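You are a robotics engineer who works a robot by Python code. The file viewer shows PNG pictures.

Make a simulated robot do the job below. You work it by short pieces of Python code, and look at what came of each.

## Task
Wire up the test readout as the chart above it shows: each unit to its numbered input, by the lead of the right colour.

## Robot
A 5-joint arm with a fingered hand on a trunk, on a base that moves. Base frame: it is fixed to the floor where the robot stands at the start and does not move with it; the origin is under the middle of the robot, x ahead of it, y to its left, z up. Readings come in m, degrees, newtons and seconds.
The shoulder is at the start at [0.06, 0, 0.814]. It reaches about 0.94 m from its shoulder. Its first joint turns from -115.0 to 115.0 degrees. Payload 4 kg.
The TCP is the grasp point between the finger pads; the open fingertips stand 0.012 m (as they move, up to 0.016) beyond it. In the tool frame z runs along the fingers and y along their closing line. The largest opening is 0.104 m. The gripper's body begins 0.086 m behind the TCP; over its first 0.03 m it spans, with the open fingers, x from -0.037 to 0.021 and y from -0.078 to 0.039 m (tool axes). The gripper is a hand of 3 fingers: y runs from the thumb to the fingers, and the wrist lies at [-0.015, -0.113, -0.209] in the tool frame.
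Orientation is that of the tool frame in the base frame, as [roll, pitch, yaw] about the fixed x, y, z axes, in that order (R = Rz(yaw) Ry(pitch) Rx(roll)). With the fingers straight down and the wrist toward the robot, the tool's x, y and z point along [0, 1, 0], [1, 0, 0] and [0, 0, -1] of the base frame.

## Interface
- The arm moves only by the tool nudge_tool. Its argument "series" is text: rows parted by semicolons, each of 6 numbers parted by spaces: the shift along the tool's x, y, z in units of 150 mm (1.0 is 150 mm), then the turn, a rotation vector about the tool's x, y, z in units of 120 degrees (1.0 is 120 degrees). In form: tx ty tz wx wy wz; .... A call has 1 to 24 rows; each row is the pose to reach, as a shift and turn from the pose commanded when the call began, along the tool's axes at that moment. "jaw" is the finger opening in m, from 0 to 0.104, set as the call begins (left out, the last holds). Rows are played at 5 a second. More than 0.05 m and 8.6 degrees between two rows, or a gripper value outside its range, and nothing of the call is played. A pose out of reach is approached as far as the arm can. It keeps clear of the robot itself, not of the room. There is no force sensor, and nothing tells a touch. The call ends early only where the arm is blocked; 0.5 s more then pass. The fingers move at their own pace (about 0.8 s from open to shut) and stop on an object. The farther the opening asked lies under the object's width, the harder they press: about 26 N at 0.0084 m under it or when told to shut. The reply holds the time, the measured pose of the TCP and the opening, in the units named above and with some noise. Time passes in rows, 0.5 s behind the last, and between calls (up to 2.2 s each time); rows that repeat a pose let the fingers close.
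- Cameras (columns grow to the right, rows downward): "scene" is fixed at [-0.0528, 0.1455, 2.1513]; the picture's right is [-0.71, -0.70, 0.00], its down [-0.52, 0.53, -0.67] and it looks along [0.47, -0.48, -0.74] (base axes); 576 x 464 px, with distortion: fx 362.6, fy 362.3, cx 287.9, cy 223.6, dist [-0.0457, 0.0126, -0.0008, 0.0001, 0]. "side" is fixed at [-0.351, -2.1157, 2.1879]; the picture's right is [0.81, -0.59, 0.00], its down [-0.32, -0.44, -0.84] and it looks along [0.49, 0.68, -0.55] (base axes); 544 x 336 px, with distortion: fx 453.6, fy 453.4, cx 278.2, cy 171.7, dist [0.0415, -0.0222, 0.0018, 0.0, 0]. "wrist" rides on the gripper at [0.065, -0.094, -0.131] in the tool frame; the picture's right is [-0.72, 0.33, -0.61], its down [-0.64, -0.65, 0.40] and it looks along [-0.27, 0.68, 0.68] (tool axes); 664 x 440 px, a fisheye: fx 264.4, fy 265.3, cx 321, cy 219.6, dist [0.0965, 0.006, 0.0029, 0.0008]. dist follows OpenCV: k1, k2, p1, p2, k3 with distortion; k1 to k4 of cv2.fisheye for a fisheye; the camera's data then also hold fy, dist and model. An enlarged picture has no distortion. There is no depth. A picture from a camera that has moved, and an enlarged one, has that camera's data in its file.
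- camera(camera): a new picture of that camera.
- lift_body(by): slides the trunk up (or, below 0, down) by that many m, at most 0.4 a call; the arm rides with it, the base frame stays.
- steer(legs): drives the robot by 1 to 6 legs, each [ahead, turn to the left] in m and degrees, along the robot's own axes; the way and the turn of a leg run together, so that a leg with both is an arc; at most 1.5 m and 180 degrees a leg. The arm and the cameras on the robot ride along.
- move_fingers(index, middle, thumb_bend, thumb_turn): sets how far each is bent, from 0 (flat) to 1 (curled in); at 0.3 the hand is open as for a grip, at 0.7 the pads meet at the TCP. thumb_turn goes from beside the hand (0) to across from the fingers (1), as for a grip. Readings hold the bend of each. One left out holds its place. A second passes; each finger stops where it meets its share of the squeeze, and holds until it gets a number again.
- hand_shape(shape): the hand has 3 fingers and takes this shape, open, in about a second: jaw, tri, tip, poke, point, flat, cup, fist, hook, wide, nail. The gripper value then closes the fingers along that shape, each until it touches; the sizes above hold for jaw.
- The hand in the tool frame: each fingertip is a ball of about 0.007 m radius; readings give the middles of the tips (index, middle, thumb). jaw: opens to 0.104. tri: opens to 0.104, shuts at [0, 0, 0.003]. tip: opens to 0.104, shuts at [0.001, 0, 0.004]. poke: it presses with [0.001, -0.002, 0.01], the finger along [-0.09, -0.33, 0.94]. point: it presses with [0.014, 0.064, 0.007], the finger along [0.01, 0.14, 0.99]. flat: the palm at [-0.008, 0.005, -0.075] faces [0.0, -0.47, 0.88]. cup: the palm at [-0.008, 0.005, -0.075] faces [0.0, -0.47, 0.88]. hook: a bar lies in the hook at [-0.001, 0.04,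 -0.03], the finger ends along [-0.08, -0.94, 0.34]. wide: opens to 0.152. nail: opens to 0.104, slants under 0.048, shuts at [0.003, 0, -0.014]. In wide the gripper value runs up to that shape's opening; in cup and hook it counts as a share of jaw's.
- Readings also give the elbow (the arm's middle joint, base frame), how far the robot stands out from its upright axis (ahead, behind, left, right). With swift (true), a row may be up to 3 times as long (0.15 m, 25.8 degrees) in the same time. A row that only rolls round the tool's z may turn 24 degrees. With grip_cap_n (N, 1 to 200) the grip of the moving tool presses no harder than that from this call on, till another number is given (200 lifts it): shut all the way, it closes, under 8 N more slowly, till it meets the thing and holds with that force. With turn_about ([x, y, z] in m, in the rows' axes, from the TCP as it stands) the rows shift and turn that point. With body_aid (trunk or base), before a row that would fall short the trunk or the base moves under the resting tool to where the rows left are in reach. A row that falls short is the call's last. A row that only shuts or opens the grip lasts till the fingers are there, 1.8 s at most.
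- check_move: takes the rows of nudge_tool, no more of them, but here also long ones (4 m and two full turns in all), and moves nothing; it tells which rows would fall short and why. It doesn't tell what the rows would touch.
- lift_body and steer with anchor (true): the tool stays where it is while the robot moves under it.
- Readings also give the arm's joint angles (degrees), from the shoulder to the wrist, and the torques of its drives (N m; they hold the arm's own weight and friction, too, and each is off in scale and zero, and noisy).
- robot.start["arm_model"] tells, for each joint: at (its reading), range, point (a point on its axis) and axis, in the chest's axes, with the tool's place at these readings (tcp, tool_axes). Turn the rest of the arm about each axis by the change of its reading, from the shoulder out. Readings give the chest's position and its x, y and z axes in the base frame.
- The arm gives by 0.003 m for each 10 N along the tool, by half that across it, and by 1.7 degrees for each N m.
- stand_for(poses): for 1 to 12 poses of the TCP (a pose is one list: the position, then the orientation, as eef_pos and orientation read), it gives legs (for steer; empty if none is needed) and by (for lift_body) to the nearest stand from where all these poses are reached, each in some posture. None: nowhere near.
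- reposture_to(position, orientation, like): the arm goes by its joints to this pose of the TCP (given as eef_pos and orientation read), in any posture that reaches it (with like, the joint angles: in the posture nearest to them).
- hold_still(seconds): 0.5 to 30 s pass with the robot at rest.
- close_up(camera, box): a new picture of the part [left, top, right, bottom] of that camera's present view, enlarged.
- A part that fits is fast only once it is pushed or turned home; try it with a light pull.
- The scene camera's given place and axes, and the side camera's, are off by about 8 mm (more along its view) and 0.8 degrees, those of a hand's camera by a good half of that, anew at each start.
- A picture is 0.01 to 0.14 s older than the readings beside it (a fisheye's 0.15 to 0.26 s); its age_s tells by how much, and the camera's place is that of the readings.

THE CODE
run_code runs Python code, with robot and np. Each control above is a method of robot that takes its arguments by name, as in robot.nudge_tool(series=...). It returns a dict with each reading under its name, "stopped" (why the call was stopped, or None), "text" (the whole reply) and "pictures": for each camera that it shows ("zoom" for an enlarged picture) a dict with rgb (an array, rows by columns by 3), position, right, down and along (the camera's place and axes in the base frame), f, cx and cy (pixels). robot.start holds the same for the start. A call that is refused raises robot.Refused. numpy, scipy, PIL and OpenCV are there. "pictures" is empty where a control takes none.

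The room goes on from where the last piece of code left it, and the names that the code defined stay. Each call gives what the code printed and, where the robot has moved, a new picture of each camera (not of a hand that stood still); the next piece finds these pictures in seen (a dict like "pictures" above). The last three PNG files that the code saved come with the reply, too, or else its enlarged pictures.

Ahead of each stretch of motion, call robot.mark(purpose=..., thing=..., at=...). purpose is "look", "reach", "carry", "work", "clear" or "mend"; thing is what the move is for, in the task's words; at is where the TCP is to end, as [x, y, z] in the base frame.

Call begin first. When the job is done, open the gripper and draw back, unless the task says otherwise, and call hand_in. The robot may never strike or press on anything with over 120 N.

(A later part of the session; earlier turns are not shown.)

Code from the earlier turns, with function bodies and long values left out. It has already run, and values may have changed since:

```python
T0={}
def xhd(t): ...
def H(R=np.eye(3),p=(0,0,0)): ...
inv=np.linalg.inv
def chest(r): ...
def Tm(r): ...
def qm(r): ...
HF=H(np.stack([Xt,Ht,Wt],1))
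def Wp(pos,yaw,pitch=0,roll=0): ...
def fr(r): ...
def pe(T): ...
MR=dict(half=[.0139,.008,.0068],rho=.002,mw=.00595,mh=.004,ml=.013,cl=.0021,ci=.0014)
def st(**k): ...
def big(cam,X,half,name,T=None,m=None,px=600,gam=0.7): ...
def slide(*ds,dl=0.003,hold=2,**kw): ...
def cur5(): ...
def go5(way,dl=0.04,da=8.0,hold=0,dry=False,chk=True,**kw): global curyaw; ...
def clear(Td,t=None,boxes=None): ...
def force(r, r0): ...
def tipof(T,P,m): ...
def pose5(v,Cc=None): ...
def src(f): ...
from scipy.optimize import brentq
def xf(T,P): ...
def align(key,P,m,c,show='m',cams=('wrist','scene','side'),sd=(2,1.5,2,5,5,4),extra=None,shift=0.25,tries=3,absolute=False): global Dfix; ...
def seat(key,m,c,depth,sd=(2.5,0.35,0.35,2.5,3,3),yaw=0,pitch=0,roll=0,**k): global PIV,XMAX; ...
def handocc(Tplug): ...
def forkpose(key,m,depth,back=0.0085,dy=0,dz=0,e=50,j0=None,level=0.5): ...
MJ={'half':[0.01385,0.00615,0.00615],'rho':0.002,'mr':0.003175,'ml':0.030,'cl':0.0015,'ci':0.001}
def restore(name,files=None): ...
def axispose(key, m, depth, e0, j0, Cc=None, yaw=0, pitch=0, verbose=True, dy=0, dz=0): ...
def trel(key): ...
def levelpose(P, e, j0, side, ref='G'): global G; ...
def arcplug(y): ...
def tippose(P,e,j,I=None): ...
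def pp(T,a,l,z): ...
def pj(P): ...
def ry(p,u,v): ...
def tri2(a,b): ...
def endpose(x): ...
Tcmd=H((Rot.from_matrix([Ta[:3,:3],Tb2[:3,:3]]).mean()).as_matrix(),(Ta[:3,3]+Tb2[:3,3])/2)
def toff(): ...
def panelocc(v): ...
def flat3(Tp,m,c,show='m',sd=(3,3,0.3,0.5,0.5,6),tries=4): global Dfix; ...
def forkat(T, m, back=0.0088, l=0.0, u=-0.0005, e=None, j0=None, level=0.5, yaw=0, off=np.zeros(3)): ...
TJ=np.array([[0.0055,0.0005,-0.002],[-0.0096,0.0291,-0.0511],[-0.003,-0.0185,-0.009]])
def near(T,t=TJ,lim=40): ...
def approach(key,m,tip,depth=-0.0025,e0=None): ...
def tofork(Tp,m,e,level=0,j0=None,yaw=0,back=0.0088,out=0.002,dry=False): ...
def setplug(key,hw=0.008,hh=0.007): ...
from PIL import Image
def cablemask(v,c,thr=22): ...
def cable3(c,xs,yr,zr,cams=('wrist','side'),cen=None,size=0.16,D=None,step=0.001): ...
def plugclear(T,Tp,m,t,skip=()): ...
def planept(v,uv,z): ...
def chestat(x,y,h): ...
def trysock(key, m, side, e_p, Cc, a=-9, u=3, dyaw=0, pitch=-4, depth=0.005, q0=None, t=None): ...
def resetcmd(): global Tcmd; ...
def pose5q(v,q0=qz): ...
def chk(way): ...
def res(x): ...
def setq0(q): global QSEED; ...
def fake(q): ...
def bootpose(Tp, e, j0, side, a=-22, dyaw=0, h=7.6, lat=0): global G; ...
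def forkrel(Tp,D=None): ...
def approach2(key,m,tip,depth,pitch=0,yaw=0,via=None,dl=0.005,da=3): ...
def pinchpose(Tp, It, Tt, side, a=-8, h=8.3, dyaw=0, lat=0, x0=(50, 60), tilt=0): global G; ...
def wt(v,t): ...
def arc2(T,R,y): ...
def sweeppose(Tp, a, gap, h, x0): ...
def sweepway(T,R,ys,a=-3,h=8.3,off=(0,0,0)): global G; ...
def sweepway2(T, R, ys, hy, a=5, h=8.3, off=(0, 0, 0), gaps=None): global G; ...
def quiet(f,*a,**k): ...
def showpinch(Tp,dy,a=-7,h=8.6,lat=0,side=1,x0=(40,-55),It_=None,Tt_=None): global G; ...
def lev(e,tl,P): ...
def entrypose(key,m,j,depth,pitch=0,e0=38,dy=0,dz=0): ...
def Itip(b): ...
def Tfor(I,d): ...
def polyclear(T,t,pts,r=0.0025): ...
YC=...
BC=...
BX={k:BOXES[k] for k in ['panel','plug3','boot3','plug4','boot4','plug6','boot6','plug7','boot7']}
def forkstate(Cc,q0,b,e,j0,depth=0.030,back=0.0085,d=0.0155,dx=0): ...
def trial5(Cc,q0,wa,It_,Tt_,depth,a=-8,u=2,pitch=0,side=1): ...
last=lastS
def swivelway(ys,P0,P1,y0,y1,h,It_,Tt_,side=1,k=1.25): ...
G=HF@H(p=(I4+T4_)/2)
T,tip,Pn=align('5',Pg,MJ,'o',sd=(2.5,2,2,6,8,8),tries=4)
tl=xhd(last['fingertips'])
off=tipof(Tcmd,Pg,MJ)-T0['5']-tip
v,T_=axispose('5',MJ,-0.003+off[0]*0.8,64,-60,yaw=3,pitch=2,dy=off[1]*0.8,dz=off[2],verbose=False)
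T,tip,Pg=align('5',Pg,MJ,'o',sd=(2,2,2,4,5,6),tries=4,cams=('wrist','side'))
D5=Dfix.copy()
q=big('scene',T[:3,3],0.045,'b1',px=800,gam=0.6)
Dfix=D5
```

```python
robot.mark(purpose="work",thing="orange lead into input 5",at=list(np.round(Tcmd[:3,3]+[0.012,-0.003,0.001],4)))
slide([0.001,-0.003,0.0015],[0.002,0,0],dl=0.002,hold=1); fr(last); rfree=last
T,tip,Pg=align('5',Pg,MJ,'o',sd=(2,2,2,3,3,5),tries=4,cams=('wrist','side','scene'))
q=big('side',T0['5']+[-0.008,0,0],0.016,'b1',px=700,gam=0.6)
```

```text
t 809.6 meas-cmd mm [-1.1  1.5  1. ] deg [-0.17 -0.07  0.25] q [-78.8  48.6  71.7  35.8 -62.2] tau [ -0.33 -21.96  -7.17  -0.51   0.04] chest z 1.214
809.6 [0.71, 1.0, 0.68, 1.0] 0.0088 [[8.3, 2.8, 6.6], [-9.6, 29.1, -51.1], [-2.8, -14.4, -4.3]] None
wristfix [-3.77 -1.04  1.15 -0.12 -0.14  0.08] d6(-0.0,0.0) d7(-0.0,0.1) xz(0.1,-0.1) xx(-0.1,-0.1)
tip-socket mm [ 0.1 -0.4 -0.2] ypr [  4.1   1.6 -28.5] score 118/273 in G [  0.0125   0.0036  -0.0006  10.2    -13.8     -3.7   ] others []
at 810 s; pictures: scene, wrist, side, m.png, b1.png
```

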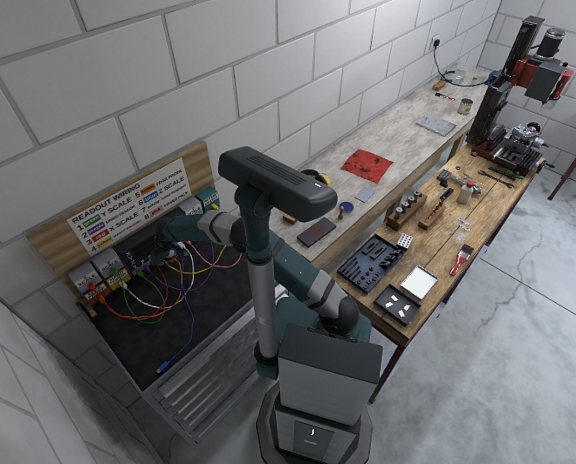

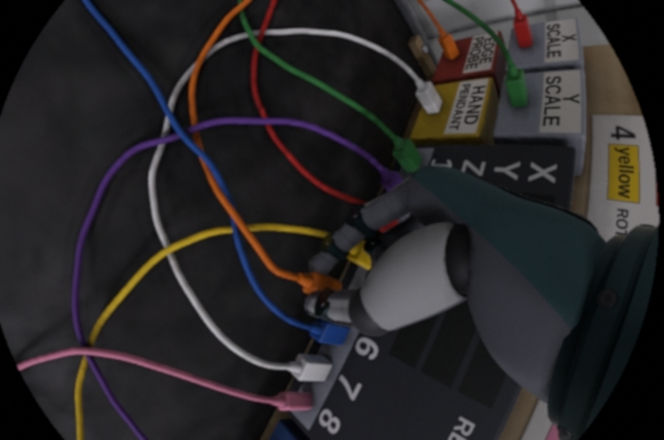

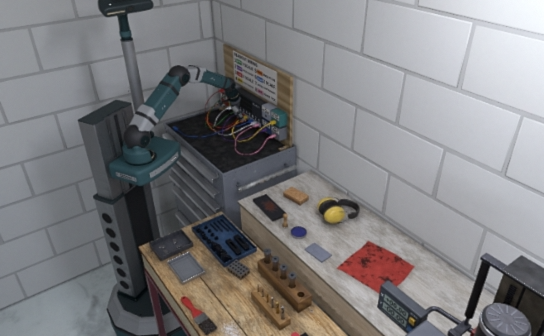

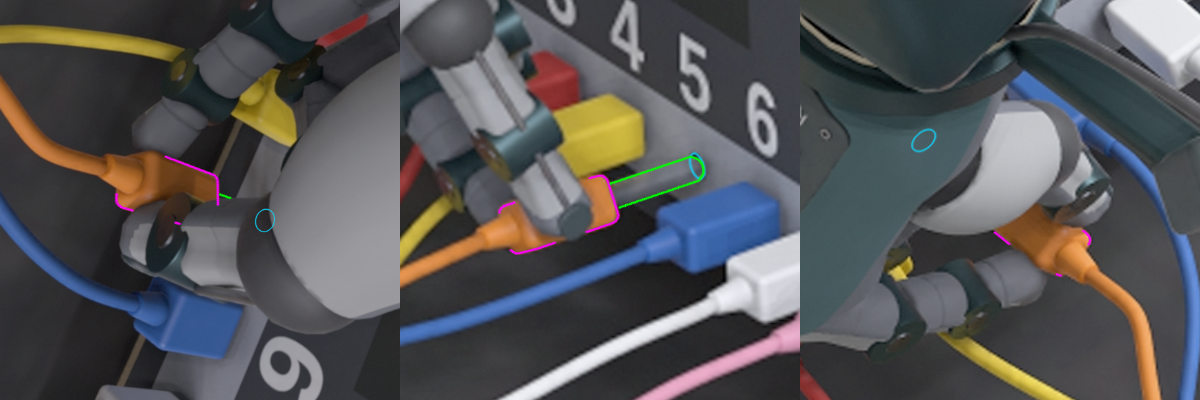

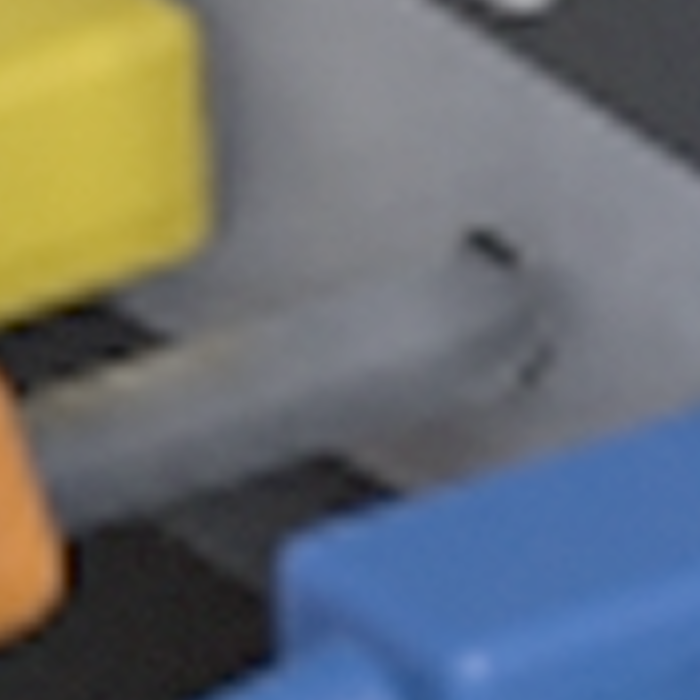

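```python
slide([0.005,0.0006,0],dl=0.0017,hold=1); fr(last); print('F',force(last,rfree))
T,tip,P_=align('5',Pg,MJ,'o',sd=(2,2,2,3,3,5),tries=4,cams=('wrist','side','scene'))
q=big('side',T0['5']+[-0.008,0,0],0.016,'b1',px=600,gam=0.6); q=big('wrist',T0['4']+[-0.04,-0.008,0],0.035,'b2',px=600,gam=0.6)
```

```text
t 810.4 meas-cmd mm [-2.   3.6  1.1] deg [-0.17 -0.07  0.25] q [-78.8  49.4  70.2  36.6 -62.2] tau [ -0.74 -21.72  -7.41  -0.61   0.06] chest z 1.214
810.4 [0.71, 1.0, 0.68, 1.0] 0.0087 [[8.3, 2.8, 6.6], [-9.6, 29.1, -51.1], [-3.3, -13.6, -6.1]] None
F [-0.3 -0.7  0.2]
wristfix [-3.69 -1.91  0.87 -0.14 -0.16  0.11] d6(-0.0,0.2) d1(0.2,-0.1) xz(-0.1,-0.1) xx(-0.3,-0.1)
tip-socket mm [ 3.8  0.5 -0.6] ypr [  4.4   2.5 -29.4] score 118/295 in G [  0.0122   0.0023  -0.0007  10.8    -13.1     -4.7   ] others []
at 810 s; pictures: scene, wrist, side, m.png, b1.png, b2.png
```

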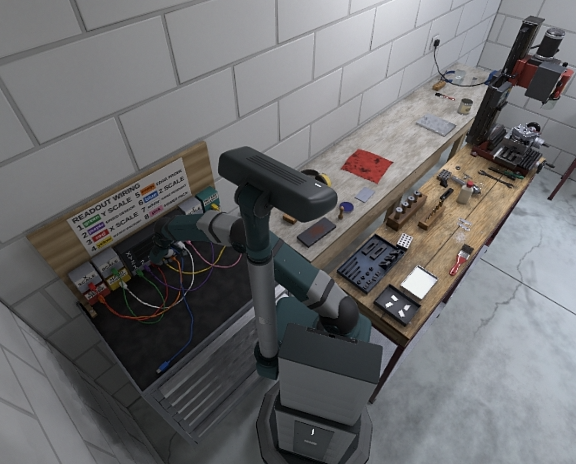

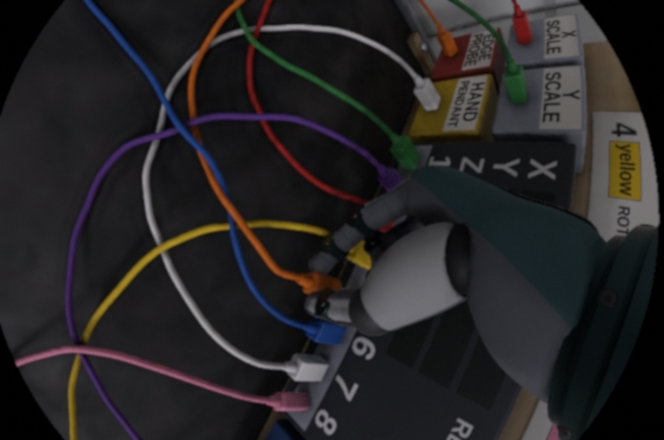

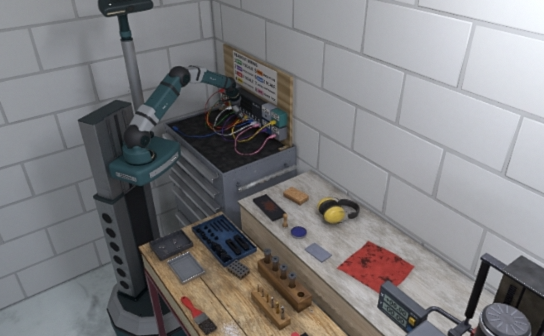

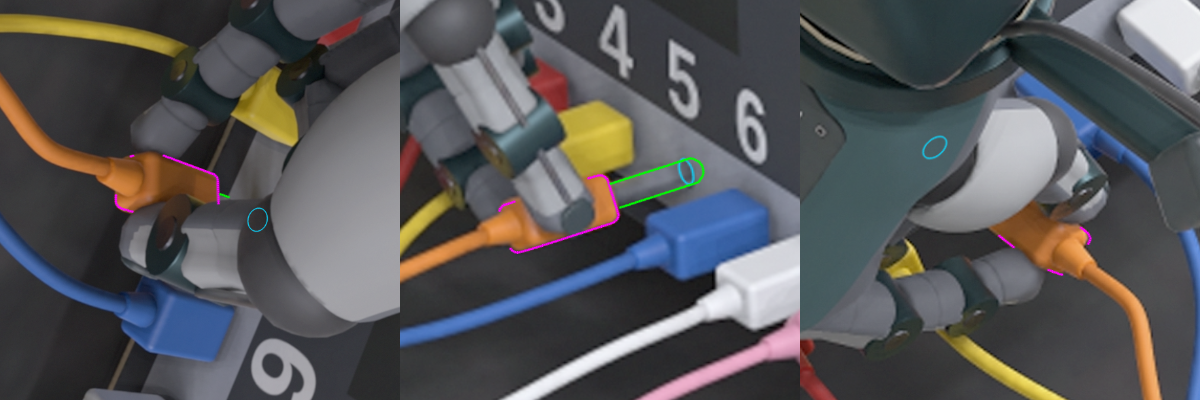

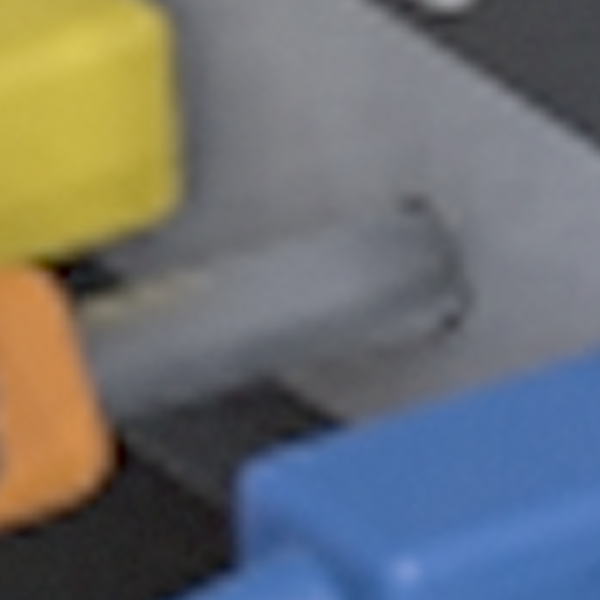

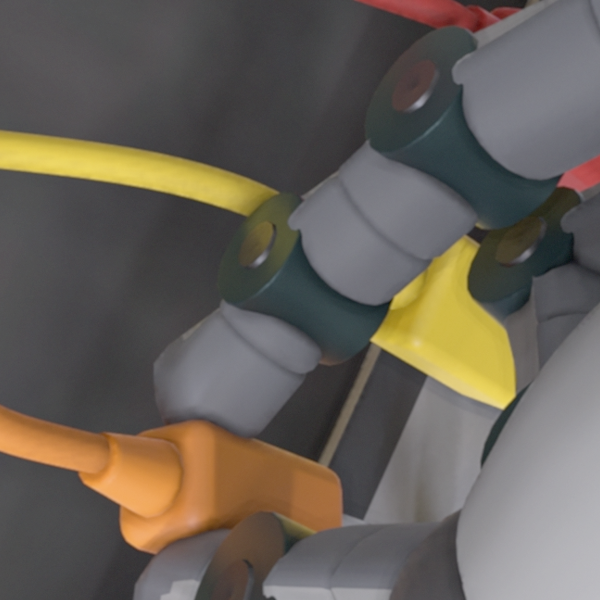

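```python
Pg=P_; tl=xhd(last['fingertips']); tl[0]=[0.007,0.003,0.006]; tl[2]=[-0.002,-0.0145,-0.006]
Gold=G.copy(); Pgold=Pg.copy()
G=HF@H(p=(tl[0]+tl[2])/2); c5=cur5(); off=(Dfix@Tm(last)@G)[:3,3]-c5[:3]; print(c5,off)
off=np.array([-0.0035,0.0018,0.0015])
dv=np.diff(xf(Tcmd@HF,tl[[2,0]]),axis=0)[0]; print('line',dv*1000)
def show5(v):
    T_=H(p=off)@pose5(v); cl=clear([T_],tl,BX); ks=sorted(cl,key=lambda k:cl[k][0])[:3]
    print(np.round(v,4),'line',np.round(np.diff(xf(T_@HF,tl[[2,0]]),axis=0)[0]*1000,1),[(k,float(cl[k][0]),cl[k][1]) for k in ks],'y',polyclear(T_,tl,YC),'b',polyclear(T_,tl,BC))
show5(c5)
for dx,e in [(0.003,66),(0.006,66),(0.006,56),(0.006,46),(0.009,46),(0.009,38)]:
    P=c5[:3]+[dx,0.0015,-0.0005]
    j=brentq(lambda j:np.diff(xf(pose5([*P,e,j])@HF,tl[[2,0]]),axis=0)[0,0]-dv[0]*0.7,-110,-40); show5(np.r_[P,e,j])
```

```text
[  0.8476  -0.1489   1.0335  66.1452 -62.2281] [-0.0056  0.0017  0.0019]
line [ -0.8719  20.3152 -10.8527]
[  0.8476  -0.1489   1.0335  66.1452 -62.2281] line [ -0.8  20.3 -10.9] [('boot4', 0.9, 'idx2'), ('boot6', 9.8, 'thumbtip'), ('plug4', 10.0, 'idx2')] y (0.3, 'idx2', 0.846) b (11.1, 'thumbtip', 0.848)
[  0.8506  -0.1474   1.033   66.     -61.5254] line [ -0.6  20.4 -10.8] [('boot4', -2.5, 'idx2'), ('plug4', 6.7, 'idx2'), ('boot6', 9.6, 'thumbtip')] y (-1.2, 'idx2', 0.85) b (11.7, 'thumbtip', 0.851)
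[  0.8536  -0.1474   1.033   66.     -61.606 ] line [ -0.6  20.4 -10.8] [('boot4', -3.6, 'idx2'), ('plug4', 3.7, 'idx2'), ('boot6', 8.9, 'thumbtip')] y (-1.3, 'idx2', 0.853) b (11.3, 'thumbtip', 0.853)
[  0.8536  -0.1474   1.033   56.     -67.6014] line [ -0.6  20.3 -10.9] [('boot4', -2.5, 'idx2'), ('plug4', 6.6, 'idx2'), ('boot6', 9.0, 'thumbtip')] y (-1.1, 'idx2', 0.85) b (11.3, 'thumbtip', 0.853)
[  0.8536  -0.1474   1.033   46.     -74.9856] line [ -0.6  20.  -11.5] [('boot4', -0.4, 'idx2'), ('boot6', 9.2, 'thumbtip'), ('plug4', 9.6, 'idxtip')] y (-1.5, 'idx2', 0.848) b (11.6, 'thumbtip', 0.853)
[  0.8566  -0.1474   1.033   46.     -75.1023] line [ -0.6  19.9 -11.5] [('boot4', -2.8, 'idx2'), ('plug4', 6.7, 'idx2'), ('plug6', 7.8, 'thumbtip')] y (-1.7, 'idx2', 0.85) b (11.5, 'thumbtip', 0.853)
[  0.8566  -0.1474   1.033   38.     -83.5055] line [ -0.6  19.1 -12.9] [('boot4', -0.7, 'idx2'), ('plug6', 8.2, 'thumbtip'), ('plug4', 8.7, 'idxtip')] y (-3.7, 'idx2', 0.845) b (12.2, 'thumbtip', 0.853)
at 810 s; pictures: none, as the robot has not moved
```

```python
way=[]
for dx,dy,e in [(0.0015,0.0003,64),(0.003,0.0008,56),(0.0065,0.0015,46)]:
    P=c5[:3]+[dx,dy,-0.0005]
    j=brentq(lambda j:np.diff(xf(pose5([*P,e,j])@HF,tl[[2,0]]),axis=0)[0,0]-dv[0]*0.7,-110,-40); way.append(np.r_[P,e,j])
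quiet(go5,way,dl=0.002,da=3,chk=False,hold=1); fr(last); print('F',force(last,rfree))
T,tip,P_=seat('5',MJ,'o',0.010,yaw=2,pitch=1,roll=-30,sd=(3,0.35,0.35,2.5,3,6),cams=('wrist','side','scene'),tries=4); trel('5')
```

```text
t 812.8 meas-cmd mm [-3.2  3.7  0.4] deg [ 0.05 -0.07  0.11] q [-79.3  41.8  92.4   1.7 -74.9] tau [ -0.19 -19.99  -7.86  -1.11   0.01] chest z 1.214
812.8 [0.71, 1.0, 0.68, 1.0] 0.008 [[7.0, 4.0, 4.8], [-9.6, 29.1, -51.1], [-1.2, -14.5, -5.9]] None
F [-6.6 -1.6  4.8]
wristfix [-0.36 -0.66 -0.99  0.24  0.02 -0.04] d6(0.0,-0.1) d7(0.0,0.4) d8(-0.1,-0.1)
tip-socket mm [10.1  0.4 -0.2] ypr [  2.9   1.4 -28.1] score 72/199 in G [  -0.0053   -0.0023    0.0061 -174.9     -43.7     137.8   ] others []
 tips in plug frame [[-8.7, 12.7, 2.7], [-36.9, -1.5, 57.7], [-9.0, -10.2, 1.6]] (np.float64(33.3), 'thumbtip', 0)
tips rel. socket [[-43.1, 10.2, -2.5], [-70.7, 22.2, 53.4], [-42.1, -10.5, 7.3]]
at 813 s; pictures: scene, wrist, side, m.png
```

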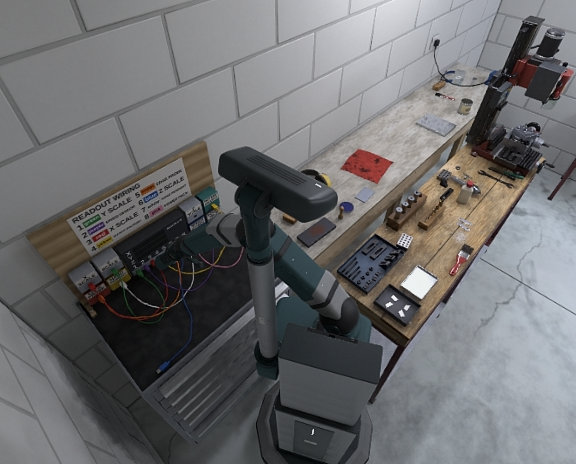

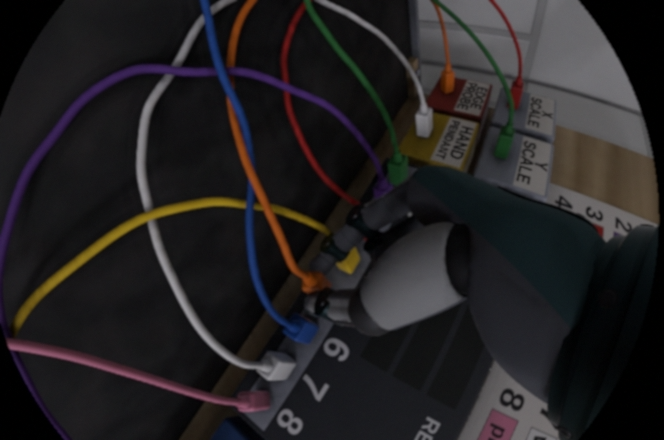

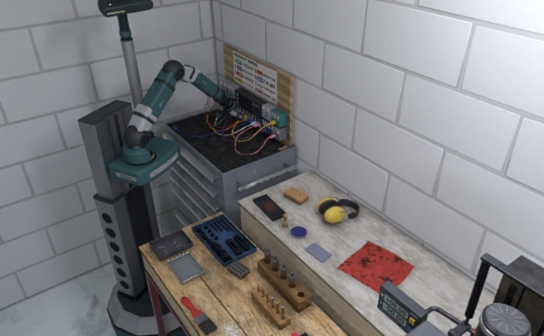

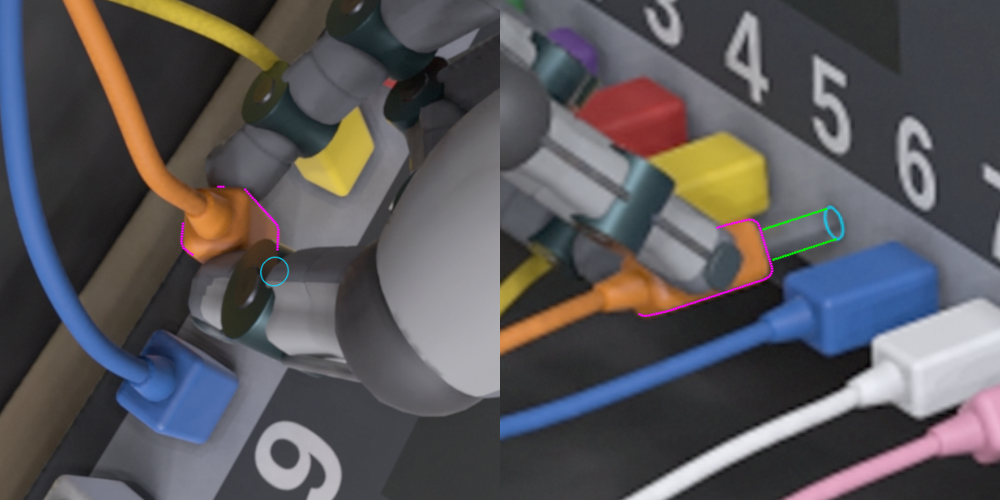

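```python
st(index=0.69,thumb_bend=0.58)
T,tip,P_=seat('5',MJ,'o',0.010,yaw=1,pitch=-1,roll=-28,sd=(3,0.35,0.35,2.5,3,6),cams=('wrist','side','scene'),tries=4); trel('5'); print(toff())
ibk=[0.62,0.64,0.66,0.68,0.70,0.72,0.73,0.74,0.75,0.76,0.77,0.78,0.79]
for b in [0.735,0.745,0.755]:
    for e in [16,22,28]:
        for d in [0.030]:
            for o in forkstate(chest(last),qm(last),b,e,-60,depth=d): print(b,e,d,o)
```

```text
814.8 [0.7, 1.0, 0.55, 1.0] 0.0239 [[7.5, 4.9, 7.0], [-9.6, 29.1, -51.1], [0.5, -26.1, -15.7]] None
    [ -0.64 -20.05  -6.85  -0.86   0.04]
wristfix [ 0.58  0.02 -0.99  0.31  0.04  0.04] d7(0.1,0.2) d8(-0.1,-0.2)
tip-socket mm [8.5 0.2 0.2] ypr [  6.7  -0.6 -30.3] score 108/240 in G [ -0.0018  -0.004    0.0037 179.6    -42.5    139.2   ] others []
 tips in plug frame [[-2.8, 15.7, 4.3], [-29.2, -1.6, 61.3], [-13.0, -21.8, 0.2]] (np.float64(32.8), 'idxtip', 0)
tips rel. socket [[-39.7, 10.5, -4.4], [-68.1, 21.0, 53.2], [-46.0, -24.9, 10.8]]
[-0.0011  0.0021 -0.0008]
0.735 16 0.03 (-59, 'elev', 2, 'boot4', -0.6, 'idx2', 'y', (1.9, 'idx2', 0.853), 'b', (10.4, 'thumb2', 0.837))
0.735 22 0.03 (-60, 'elev', 0, 'boot4', -1.2, 'idx2', 'y', (1.1, 'idx2', 0.853), 'b', (11.5, 'thumb2', 0.838))
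0.735 28 0.03 (-60, 'elev', -1, 'boot4', -1.7, 'idx2', 'y', (0.6, 'idx2', 0.853), 'b', (12.3, 'thumbtip', 0.849))
0.745 16 0.03 (-46, 'elev', 19, 'plug4', 1.3, 'idx2', 'y', (7.2, 'idx2', 0.853), 'b', (10.8, 'thumb2', 0.837))
0.745 22 0.03 (-49, 'elev', 14, 'plug4', -0.4, 'idx2', 'y', (5.3, 'idx2', 0.853), 'b', (11.6, 'thumb2', 0.838))
0.745 28 0.03 (-51, 'elev', 10, 'plug4', -1.6, 'idx2', 'y', (4.1, 'idx2', 0.853), 'b', (12.3, 'thumbtip', 0.849))
0.755 16 0.03 (-30, 'elev', 36, 'plug4', 5.0, 'idx2', 'y', (13.6, 'idxtip', 0.853), 'b', (11.9, 'thumb2', 0.837))
0.755 22 0.03 (-36, 'elev', 29, 'plug4', 1.7, 'idx2', 'y', (10.6, 'idx2', 0.853), 'b', (12.2, 'thumb2', 0.838))
0.755 28 0.03 (-41, 'elev', 23, 'plug4', -0.9, 'idx2', 'y', (8.3, 'idx2', 0.853), 'b', (12.7, 'thumbtip', 0.849))
at 815 s; pictures: scene, wrist, side, m.png
```

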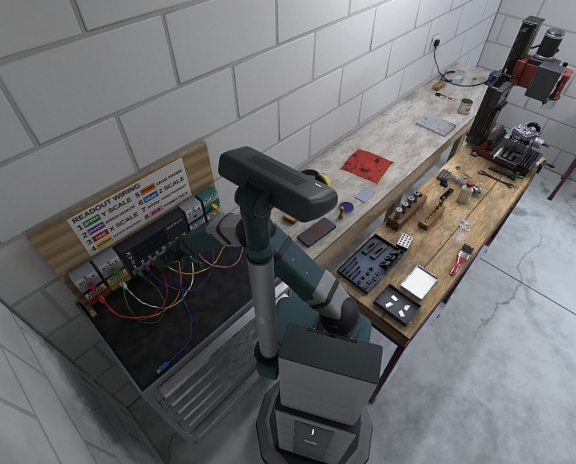

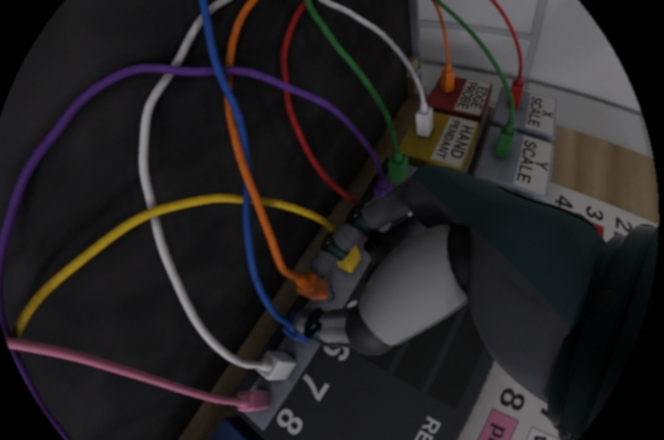

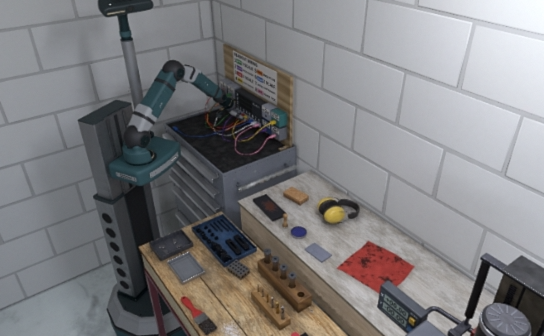

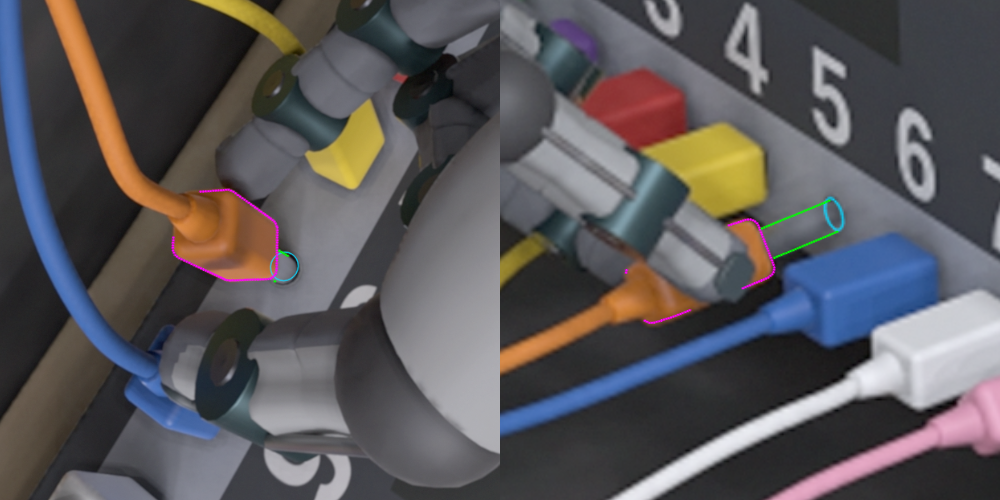

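```python
To5=T.copy(); tl=xhd(last['fingertips']); off=np.array([-0.0012,0.0018,0.0])
Ifk=Itip(0.75); Tfk=Tfor(Ifk,0.0155); print(Ifk,Tfk)
G=HF@H(p=(Ifk+Tfk)/2); c5=cur5()
Tax=Wp(T0['5']+[0.0085,0,0],3.0,-0.5)@H(p=[-0.04385,0,0])
P=xf(Tax,[-0.01385-0.0105,0,0.0005])[0]-off
def fk5(P,e,dx=0,j0=-45): return np.r_[P,e,brentq(lambda j:np.diff(xf(pose5([*P,e,j])@HF,np.array([Tfk,Ifk])),axis=0)[0,0]-dx,j0-40,j0+35)]
vf=fk5(P,21,dx=-0.0005); print(c5,vf)
def showp(v,t):
    T_=H(p=off)@pose5(v); cl=clear([T_],t,BX); ks=sorted(cl,key=lambda k:cl[k][0])[:2]
    print(np.round(v,4),np.round((xf(T_@HF,t[[0,2]])-T0['5'])*1000,1).tolist(),plugclear(T_,To5,MJ,t),[(k,float(cl[k][0]),cl[k][1]) for k in ks],'y',polyclear(T_,t,YC),'b',polyclear(T_,t,BC))
way=[c5+[-0.004,0.003,0.001,-1,1],(c5+vf)/2+[-0.004,0.004,0.002,0,0],vf]
showp(c5,tl)
for v in way: showp(v,tl)
for b in [0.71,0.72,0.73,0.74,0.75]: showp(vf,np.array([Itip(b),TJ[1],Tfk]))
```

```text
[ 0.005  -0.0007 -0.0051] [-0.0006 -0.015  -0.007 ]
[  0.8506  -0.1507   1.0372  46.0114 -75.003 ] [  0.834   -0.149    1.0302  21.     -47.6151]
[  0.8506  -0.1507   1.0372  46.0114 -75.003 ] [[-39.8, 10.2, -3.7], [-46.2, -25.1, 11.7]] {'thumbtip': 8.3, 'idxtip': 1.9} [('boot4', -3.4, 'idx2'), ('boot6', 3.0, 'thumbtip')] y (-3.1, 'idx2', 0.85) b (3.8, 'thumbtip', 0.848)
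[  0.8466  -0.1477   1.0382  45.0114 -74.003 ] [[-43.5, 13.3, -2.4], [-50.4, -22.2, 12.4]] {'thumbtip': 6.5, 'idxtip': 4.8} [('boot4', -0.3, 'idx2'), ('boot6', 7.1, 'thumbtip')] y (-3.3, 'idx2', 0.846) b (6.6, 'thumbtip', 0.844)
[  0.8383  -0.1459   1.0357  33.5057 -61.3091] [[-48.3, 16.2, -0.5], [-61.9, -20.1, 4.7]] {'thumbtip': 8.7, 'idxtip': 7.9} [('boot4', 4.1, 'idxtip'), ('plug4', 13.7, 'idxtip')] y (-0.0, 'idxtip', 0.844) b (4.7, 'thumbtip', 0.833)
[  0.834   -0.149    1.0302  21.     -47.6151] [[-50.0, 12.8, -0.4], [-67.9, -21.3, -7.0]] {'idxtip': 4.7} [('boot4', 8.4, 'idxtip'), ('plug4', 16.3, 'idxtip')] y (4.7, 'idxtip', 0.841) b (1.2, 'thumbtip', 0.818)
[  0.834   -0.149    1.0302  21.     -47.6151] [[-52.1, 8.9, 0.6], [-59.4, -11.0, -2.3]] {'thumbtip': 3.0, 'idxtip': 1.6} [('boot4', 9.5, 'idx2'), ('plug4', 17.6, 'idx2')] y (6.2, 'idx2', 0.841) b (10.8, 'thumbtip', 0.825)
[  0.834   -0.149    1.0302  21.     -47.6151] [[-53.7, 7.9, 0.8], [-59.4, -11.0, -2.3]] {'thumbtip': 3.0, 'idxtip': 1.5} [('boot4', 10.1, 'idx2'), ('boot6', 18.0, 'thumbtip')] y (6.4, 'idx2', 0.841) b (10.8, 'thumbtip', 0.825)
[  0.834   -0.149    1.0302  21.     -47.6151] [[-55.5, 6.6, 1.6], [-59.4, -11.0, -2.3]] {'thumbtip': 3.0, 'idxtip': 1.7} [('boot4', 11.5, 'idx2'), ('boot6', 18.0, 'thumbtip')] y (7.0, 'idx2', 0.84) b (10.8, 'thumbtip', 0.825)
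[  0.834   -0.149    1.0302  21.     -47.6151] [[-57.6, 5.4, 2.0], [-59.4, -11.0, -2.3]] {'thumbtip': 3.0, 'idxtip': 2.8} [('boot4', 12.9, 'idx2'), ('boot6', 18.0, 'thumbtip')] y (7.7, 'idx2', 0.838) b (10.8, 'thumbtip', 0.825)
[  0.834   -0.149    1.0302  21.     -47.6151] [[-59.9, 3.8, 2.1], [-59.4, -11.0, -2.3]] {'thumbtip': 3.0, 'idxtip': 4.1} [('boot4', 14.6, 'idx2'), ('boot6', 18.0, 'thumbtip')] y (8.4, 'idx2', 0.837) b (10.8, 'thumbtip', 0.825)
at 815 s; pictures: none, as the robot has not moved
```

```python
robot.mark(purpose="work",thing="orange lead into input 5",at=list(np.round(pose5(vf)[:3,3]+[0.03,0,0],4)))
quiet(go5,way,dl=0.005,da=4,chk=False,grip_cap_n=18)
T,tip,P_=seat('5',MJ,'o',0.0085,yaw=4,pitch=-1,roll=-30,sd=(3,0.35,0.35,3,3,6),cams=('wrist','side','scene'),tries=4); trel('5'); print(toff())
```

```text
t 817.6 meas-cmd mm [-2.5  2.   0.1] deg [-0.17 -0.28  0.11] q [-78.4  41.7 109.1 -40.  -47.8] tau [ -0.16 -17.34  -5.46  -1.     0.08] chest z 1.214
wristfix [-1.13  0.94 -0.47  0.02  0.01  0.18] d7(0.2,0.5) d3(0.1,-0.1) d8(-0.2,-0.2) d2(-0.1,0.0) d1(0.1,-0.0) xz(-0.1,-0.1) xx(-0.2,-0.1)
tip-socket mm [8.4 0.8 0.2] ypr [  6.3  -3.7 -29.7] score 135/291 in G [ -0.0113  -0.002    0.0244 161.5    -63.6    128.2   ] others []
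 tips in plug frame [[-13.7, 14.6, 11.8], [-56.5, -10.6, 55.2], [-33.5, -7.5, -5.1]] (np.float64(42.3), 'idxtip', 0)
tips rel. socket [[-50.9, 12.9, -0.4], [-96.5, 7.5, 46.9], [-67.3, -16.6, -5.4]]
[-0.0037  0.0029 -0.0003]
at 818 s; pictures: scene, wrist, side, m.png
```

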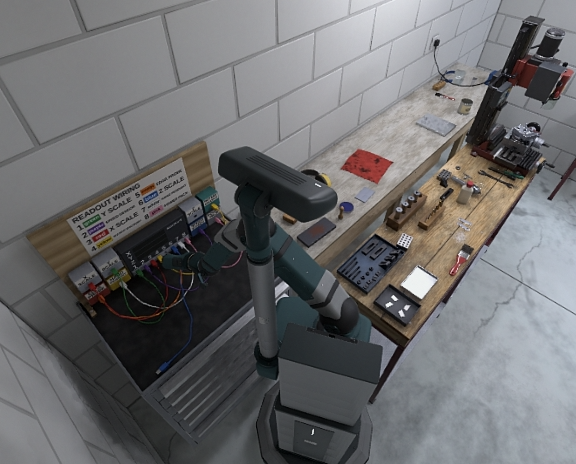

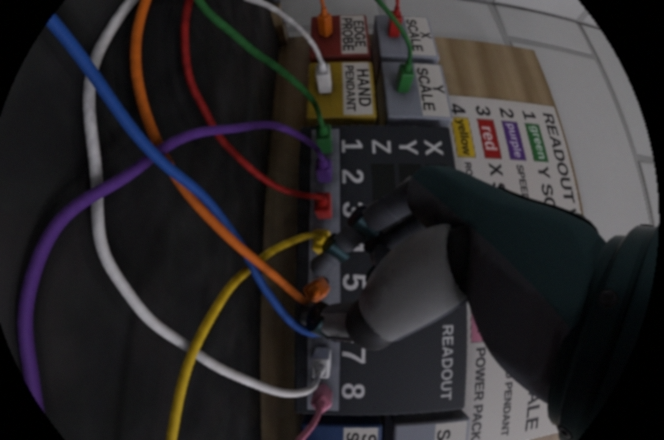

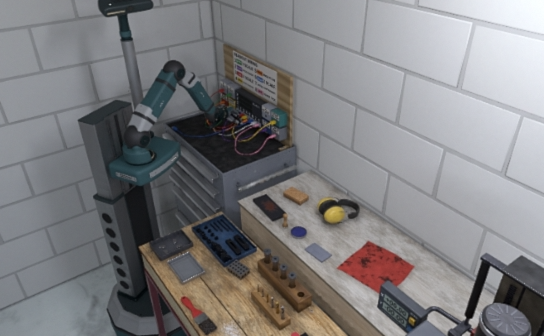

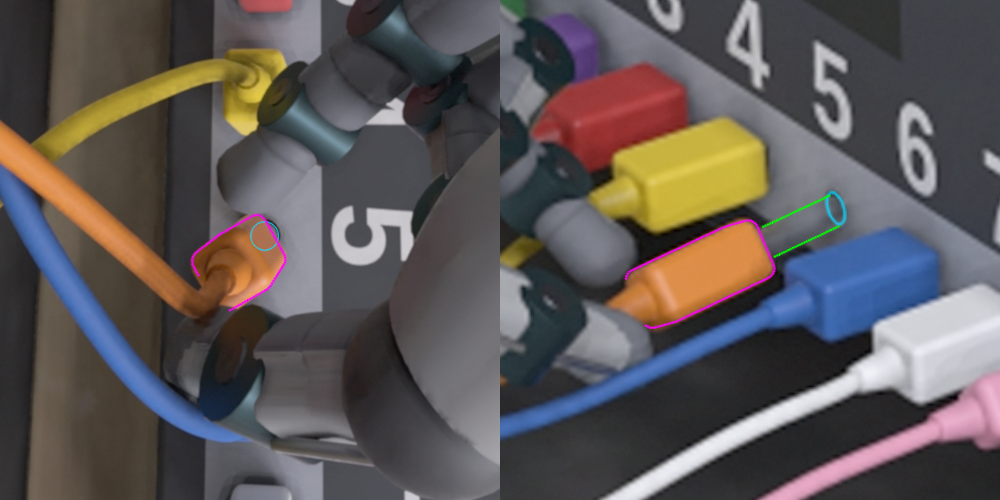

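```python
slide([0.0012,-0.0018,-0.0035],dl=0.003,hold=0); st(index=0.748,thumb_bend=0.66)
T,tip,P_=seat('5',MJ,'o',0.0085,yaw=4,pitch=-3,roll=-30,sd=(3,0.35,0.35,3,3,6),cams=('wrist','side','scene'),tries=4); trel('5'); print(toff()); rfree=last
```

```text
t 818.3 meas-cmd mm [-2.1  2.1 -0.1] deg [-0.26 -0.16  0.17] q [-78.2  42.4 108.6 -40.2 -47.9] tau [ -0.06 -17.75  -5.45  -1.05   0.11] chest z 1.214
819.6 [0.74, 1.0, 0.67, 1.0] 0.0 [[8.4, -1.6, -5.0], [-9.6, 29.1, -51.1], [0.1, -12.4, -5.3]] None
    [ -0.13 -17.92  -6.14  -1.13   0.06]
wristfix [-2.85 -0.56  0.52  0.03 -0.09  0.16] d7(0.2,0.4) d8(-0.2,-0.1) d2(-0.0,0.0) d1(0.1,-0.0) xz(-0.1,-0.2) xx(-0.2,-0.2)
tip-socket mm [10.8 -0.   0.2] ypr [  0.4  -0.9 -28.8] score 69/220 in G [ -0.0119   0.0063   0.0269 176.     -63.1    115.8   ] others []
 tips in plug frame [[-31.2, 4.5, -0.9], [-63.3, -17.5, 42.4], [-28.1, -6.6, -8.1]] (np.float64(48.7), 'mid1', 0)
tips rel. socket [[-64.2, 3.0, -3.9], [-97.0, 4.4, 44.2], [-61.0, -10.1, -4.8]]
[-0.0053  0.0015  0.0004]
at 820 s; pictures: scene, wrist, side, m.png
```

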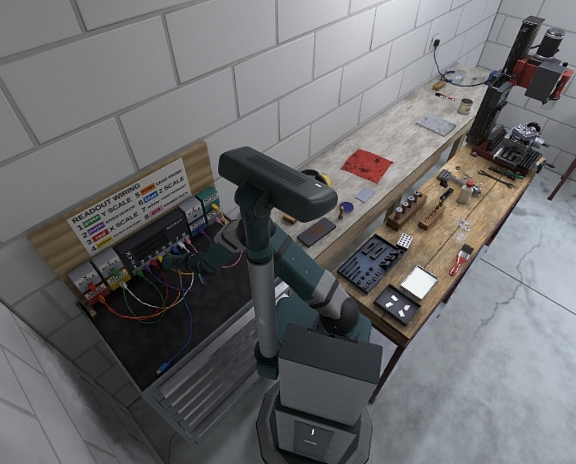

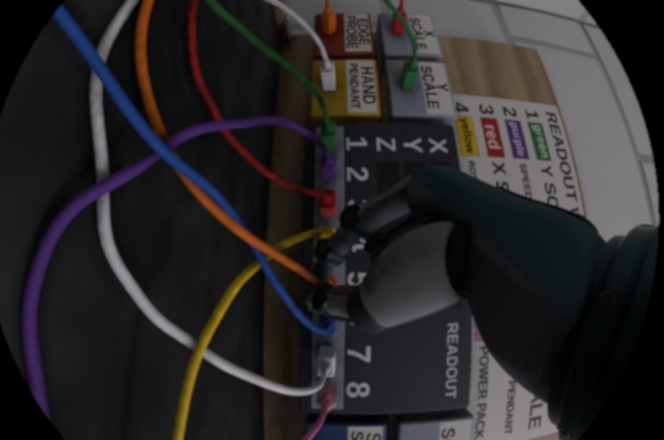

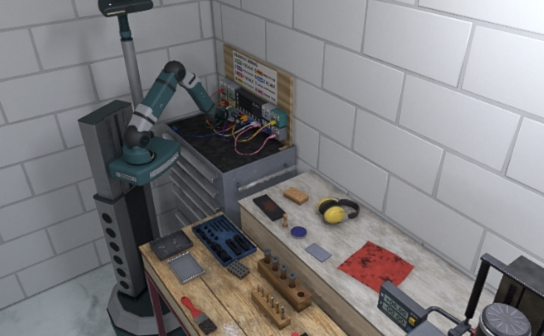

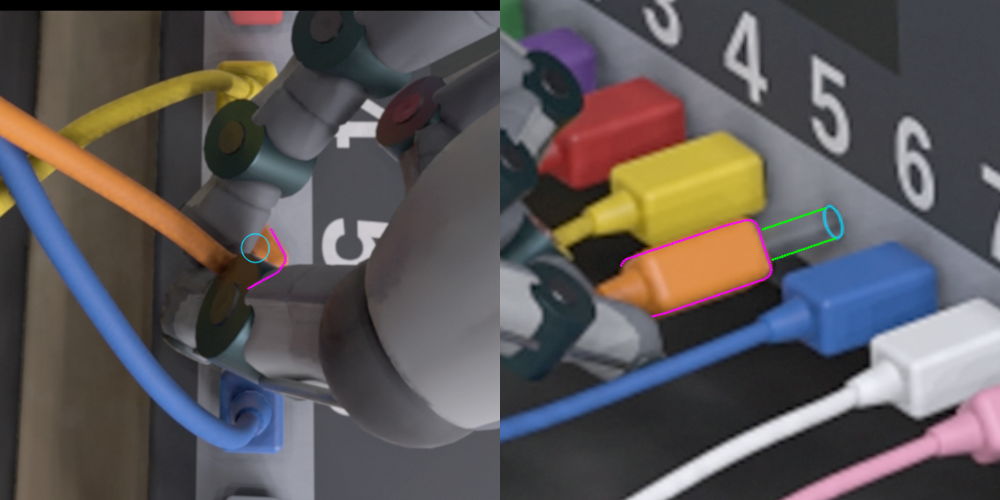

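```python
st(index=0.73,thumb_bend=0.60)
slide([0.003,0.0032,0.0042],dl=0.004,hold=0)
T,tip,P_=seat('5',MJ,'o',0.0105,yaw=2,pitch=-2,roll=-30,sd=(3,0.35,0.35,3,3,6),cams=('wrist','side','scene'),tries=4); trel('5'); print(toff())
```

```text
820.9 [0.73, 1.0, 0.58, 1.0] 0.0081 [[8.1, -0.4, -0.3], [-9.6, 29.1, -51.1], [-0.1, -19.2, -10.6]] None
    [ -0.11 -17.99  -5.58  -0.99   0.07]
t 821.8 meas-cmd mm [-1.1  2.5 -0.2] deg [-0.27  0.01  0.34] q [-78.4  42.  108.1 -39.1 -47.8] tau [  0.15 -19.57  -6.9   -1.4    0.03] chest z 1.214
wristfix [-1.38  0.14  0.31  0.07 -0.07  0.15] d7(0.4,0.2) d8(-0.3,-0.1) d2(0.0,0.0) d1(0.1,-0.0) xz(-0.2,-0.2) xx(-0.1,-0.2)
tip-socket mm [10.6  0.3 -0.1] ypr [  2.3   1.7 -28.3] score 83/254 in G [ -0.0109   0.0007   0.0207 175.9    -66.1    116.5   ] others [(83, [10.6, 0.4, -0.1], [2.3, 1.8, -30.3])]
 tips in plug frame [[-20.9, 10.4, 3.4], [-58.8, -10.5, 45.6], [-26.9, -6.5, -9.5]] (np.float64(43.1), 'idx2', 0)
tips rel. socket [[-54.5, 8.5, -0.0], [-91.0, 8.6, 48.2], [-59.9, -12.8, -3.1]]
[-0.0025  0.0026  0.0001]
at 822 s; pictures: scene, wrist, side, m.png
```

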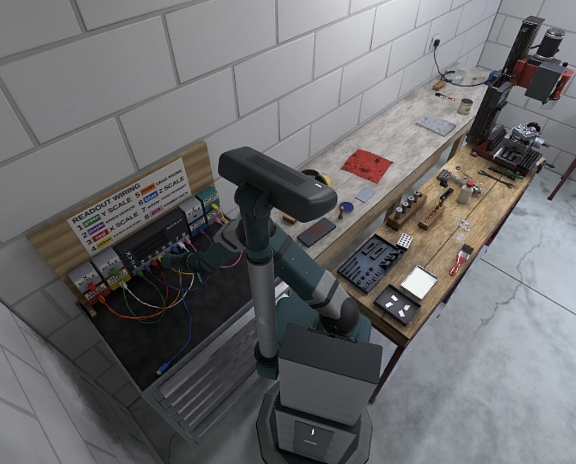

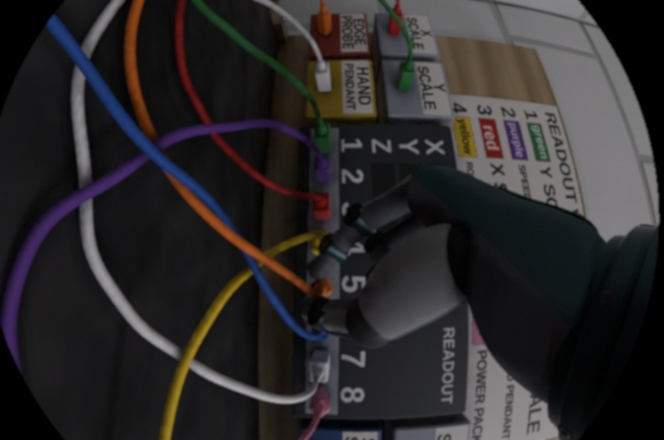

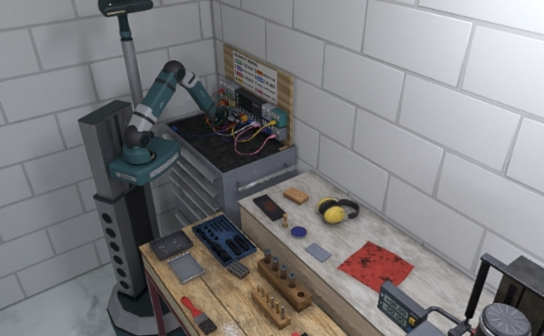

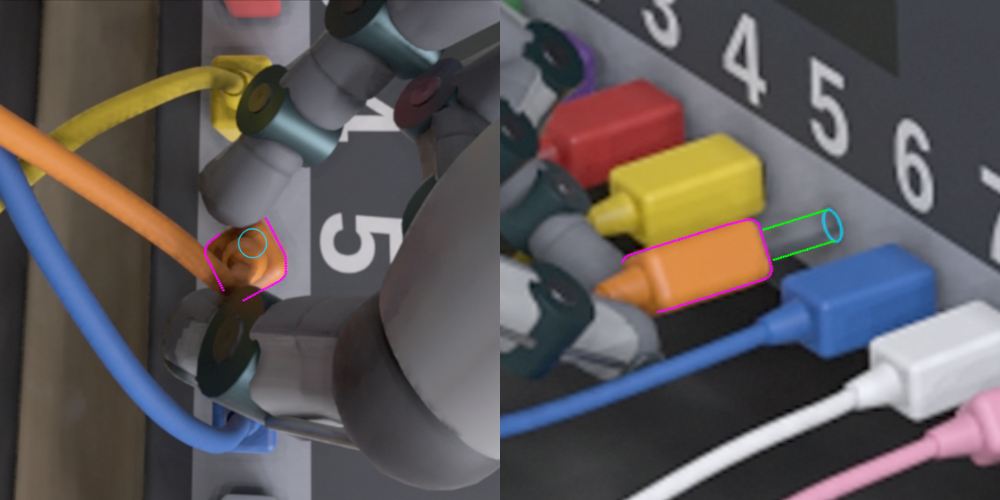

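```python
c5=cur5(); v=c5+[-0.0005,-0.0003,0.0014,0,6]
quiet(go5,[v],dl=0.003,da=4,chk=False); st(index=0.746,thumb_bend=0.658)
T,tip,P_=seat('5',MJ,'o',0.011,yaw=1,pitch=0,roll=-29,sd=(3,0.35,0.35,3,3,6),cams=('wrist','side','scene'),tries=4); trel('5'); print(toff()); rfree=last
```

```text
t 823.3 meas-cmd mm [-2.8  2.2  0.4] deg [-0.42  0.12  0.23] q [-78.   41.6 108.1 -38.5 -41.9] tau [  0.6  -20.08  -7.18  -1.6    0.01] chest z 1.214
824.6 [0.74, 1.0, 0.68, 1.0] 0.0004 [[5.0, -0.1, -2.2], [-9.6, 29.1, -51.1], [-1.0, -13.4, -4.7]] None
    [  1.1  -20.77  -8.82  -2.3   -0.05]
wristfix [-0.69  1.16 -0.92  0.05 -0.01  0.15] d7(0.2,0.4) d3(0.1,-0.1) d8(-0.3,-0.2) d2(0.0,0.1) d1(0.0,-0.0) xz(-0.2,-0.1) xx(-0.3,-0.2)
tip-socket mm [10.5  0.2 -0.5] ypr [  1.9   4.6 -30.2] score 64/207 in G [ -0.0127   0.0032   0.023  173.9    -68.2    111.    ] others []
 tips in plug frame [[-23.3, 8.6, 3.3], [-62.2, -13.8, 41.3], [-24.0, -1.2, -7.7]] (np.float64(45.5), 'mid1', 0)
tips rel. socket [[-56.8, 7.0, 3.4], [-92.0, 5.6, 50.5], [-57.3, -7.1, -1.1]]
[-0.0049  0.0029 -0.0009]
at 825 s; pictures: scene, wrist, side, m.png
```

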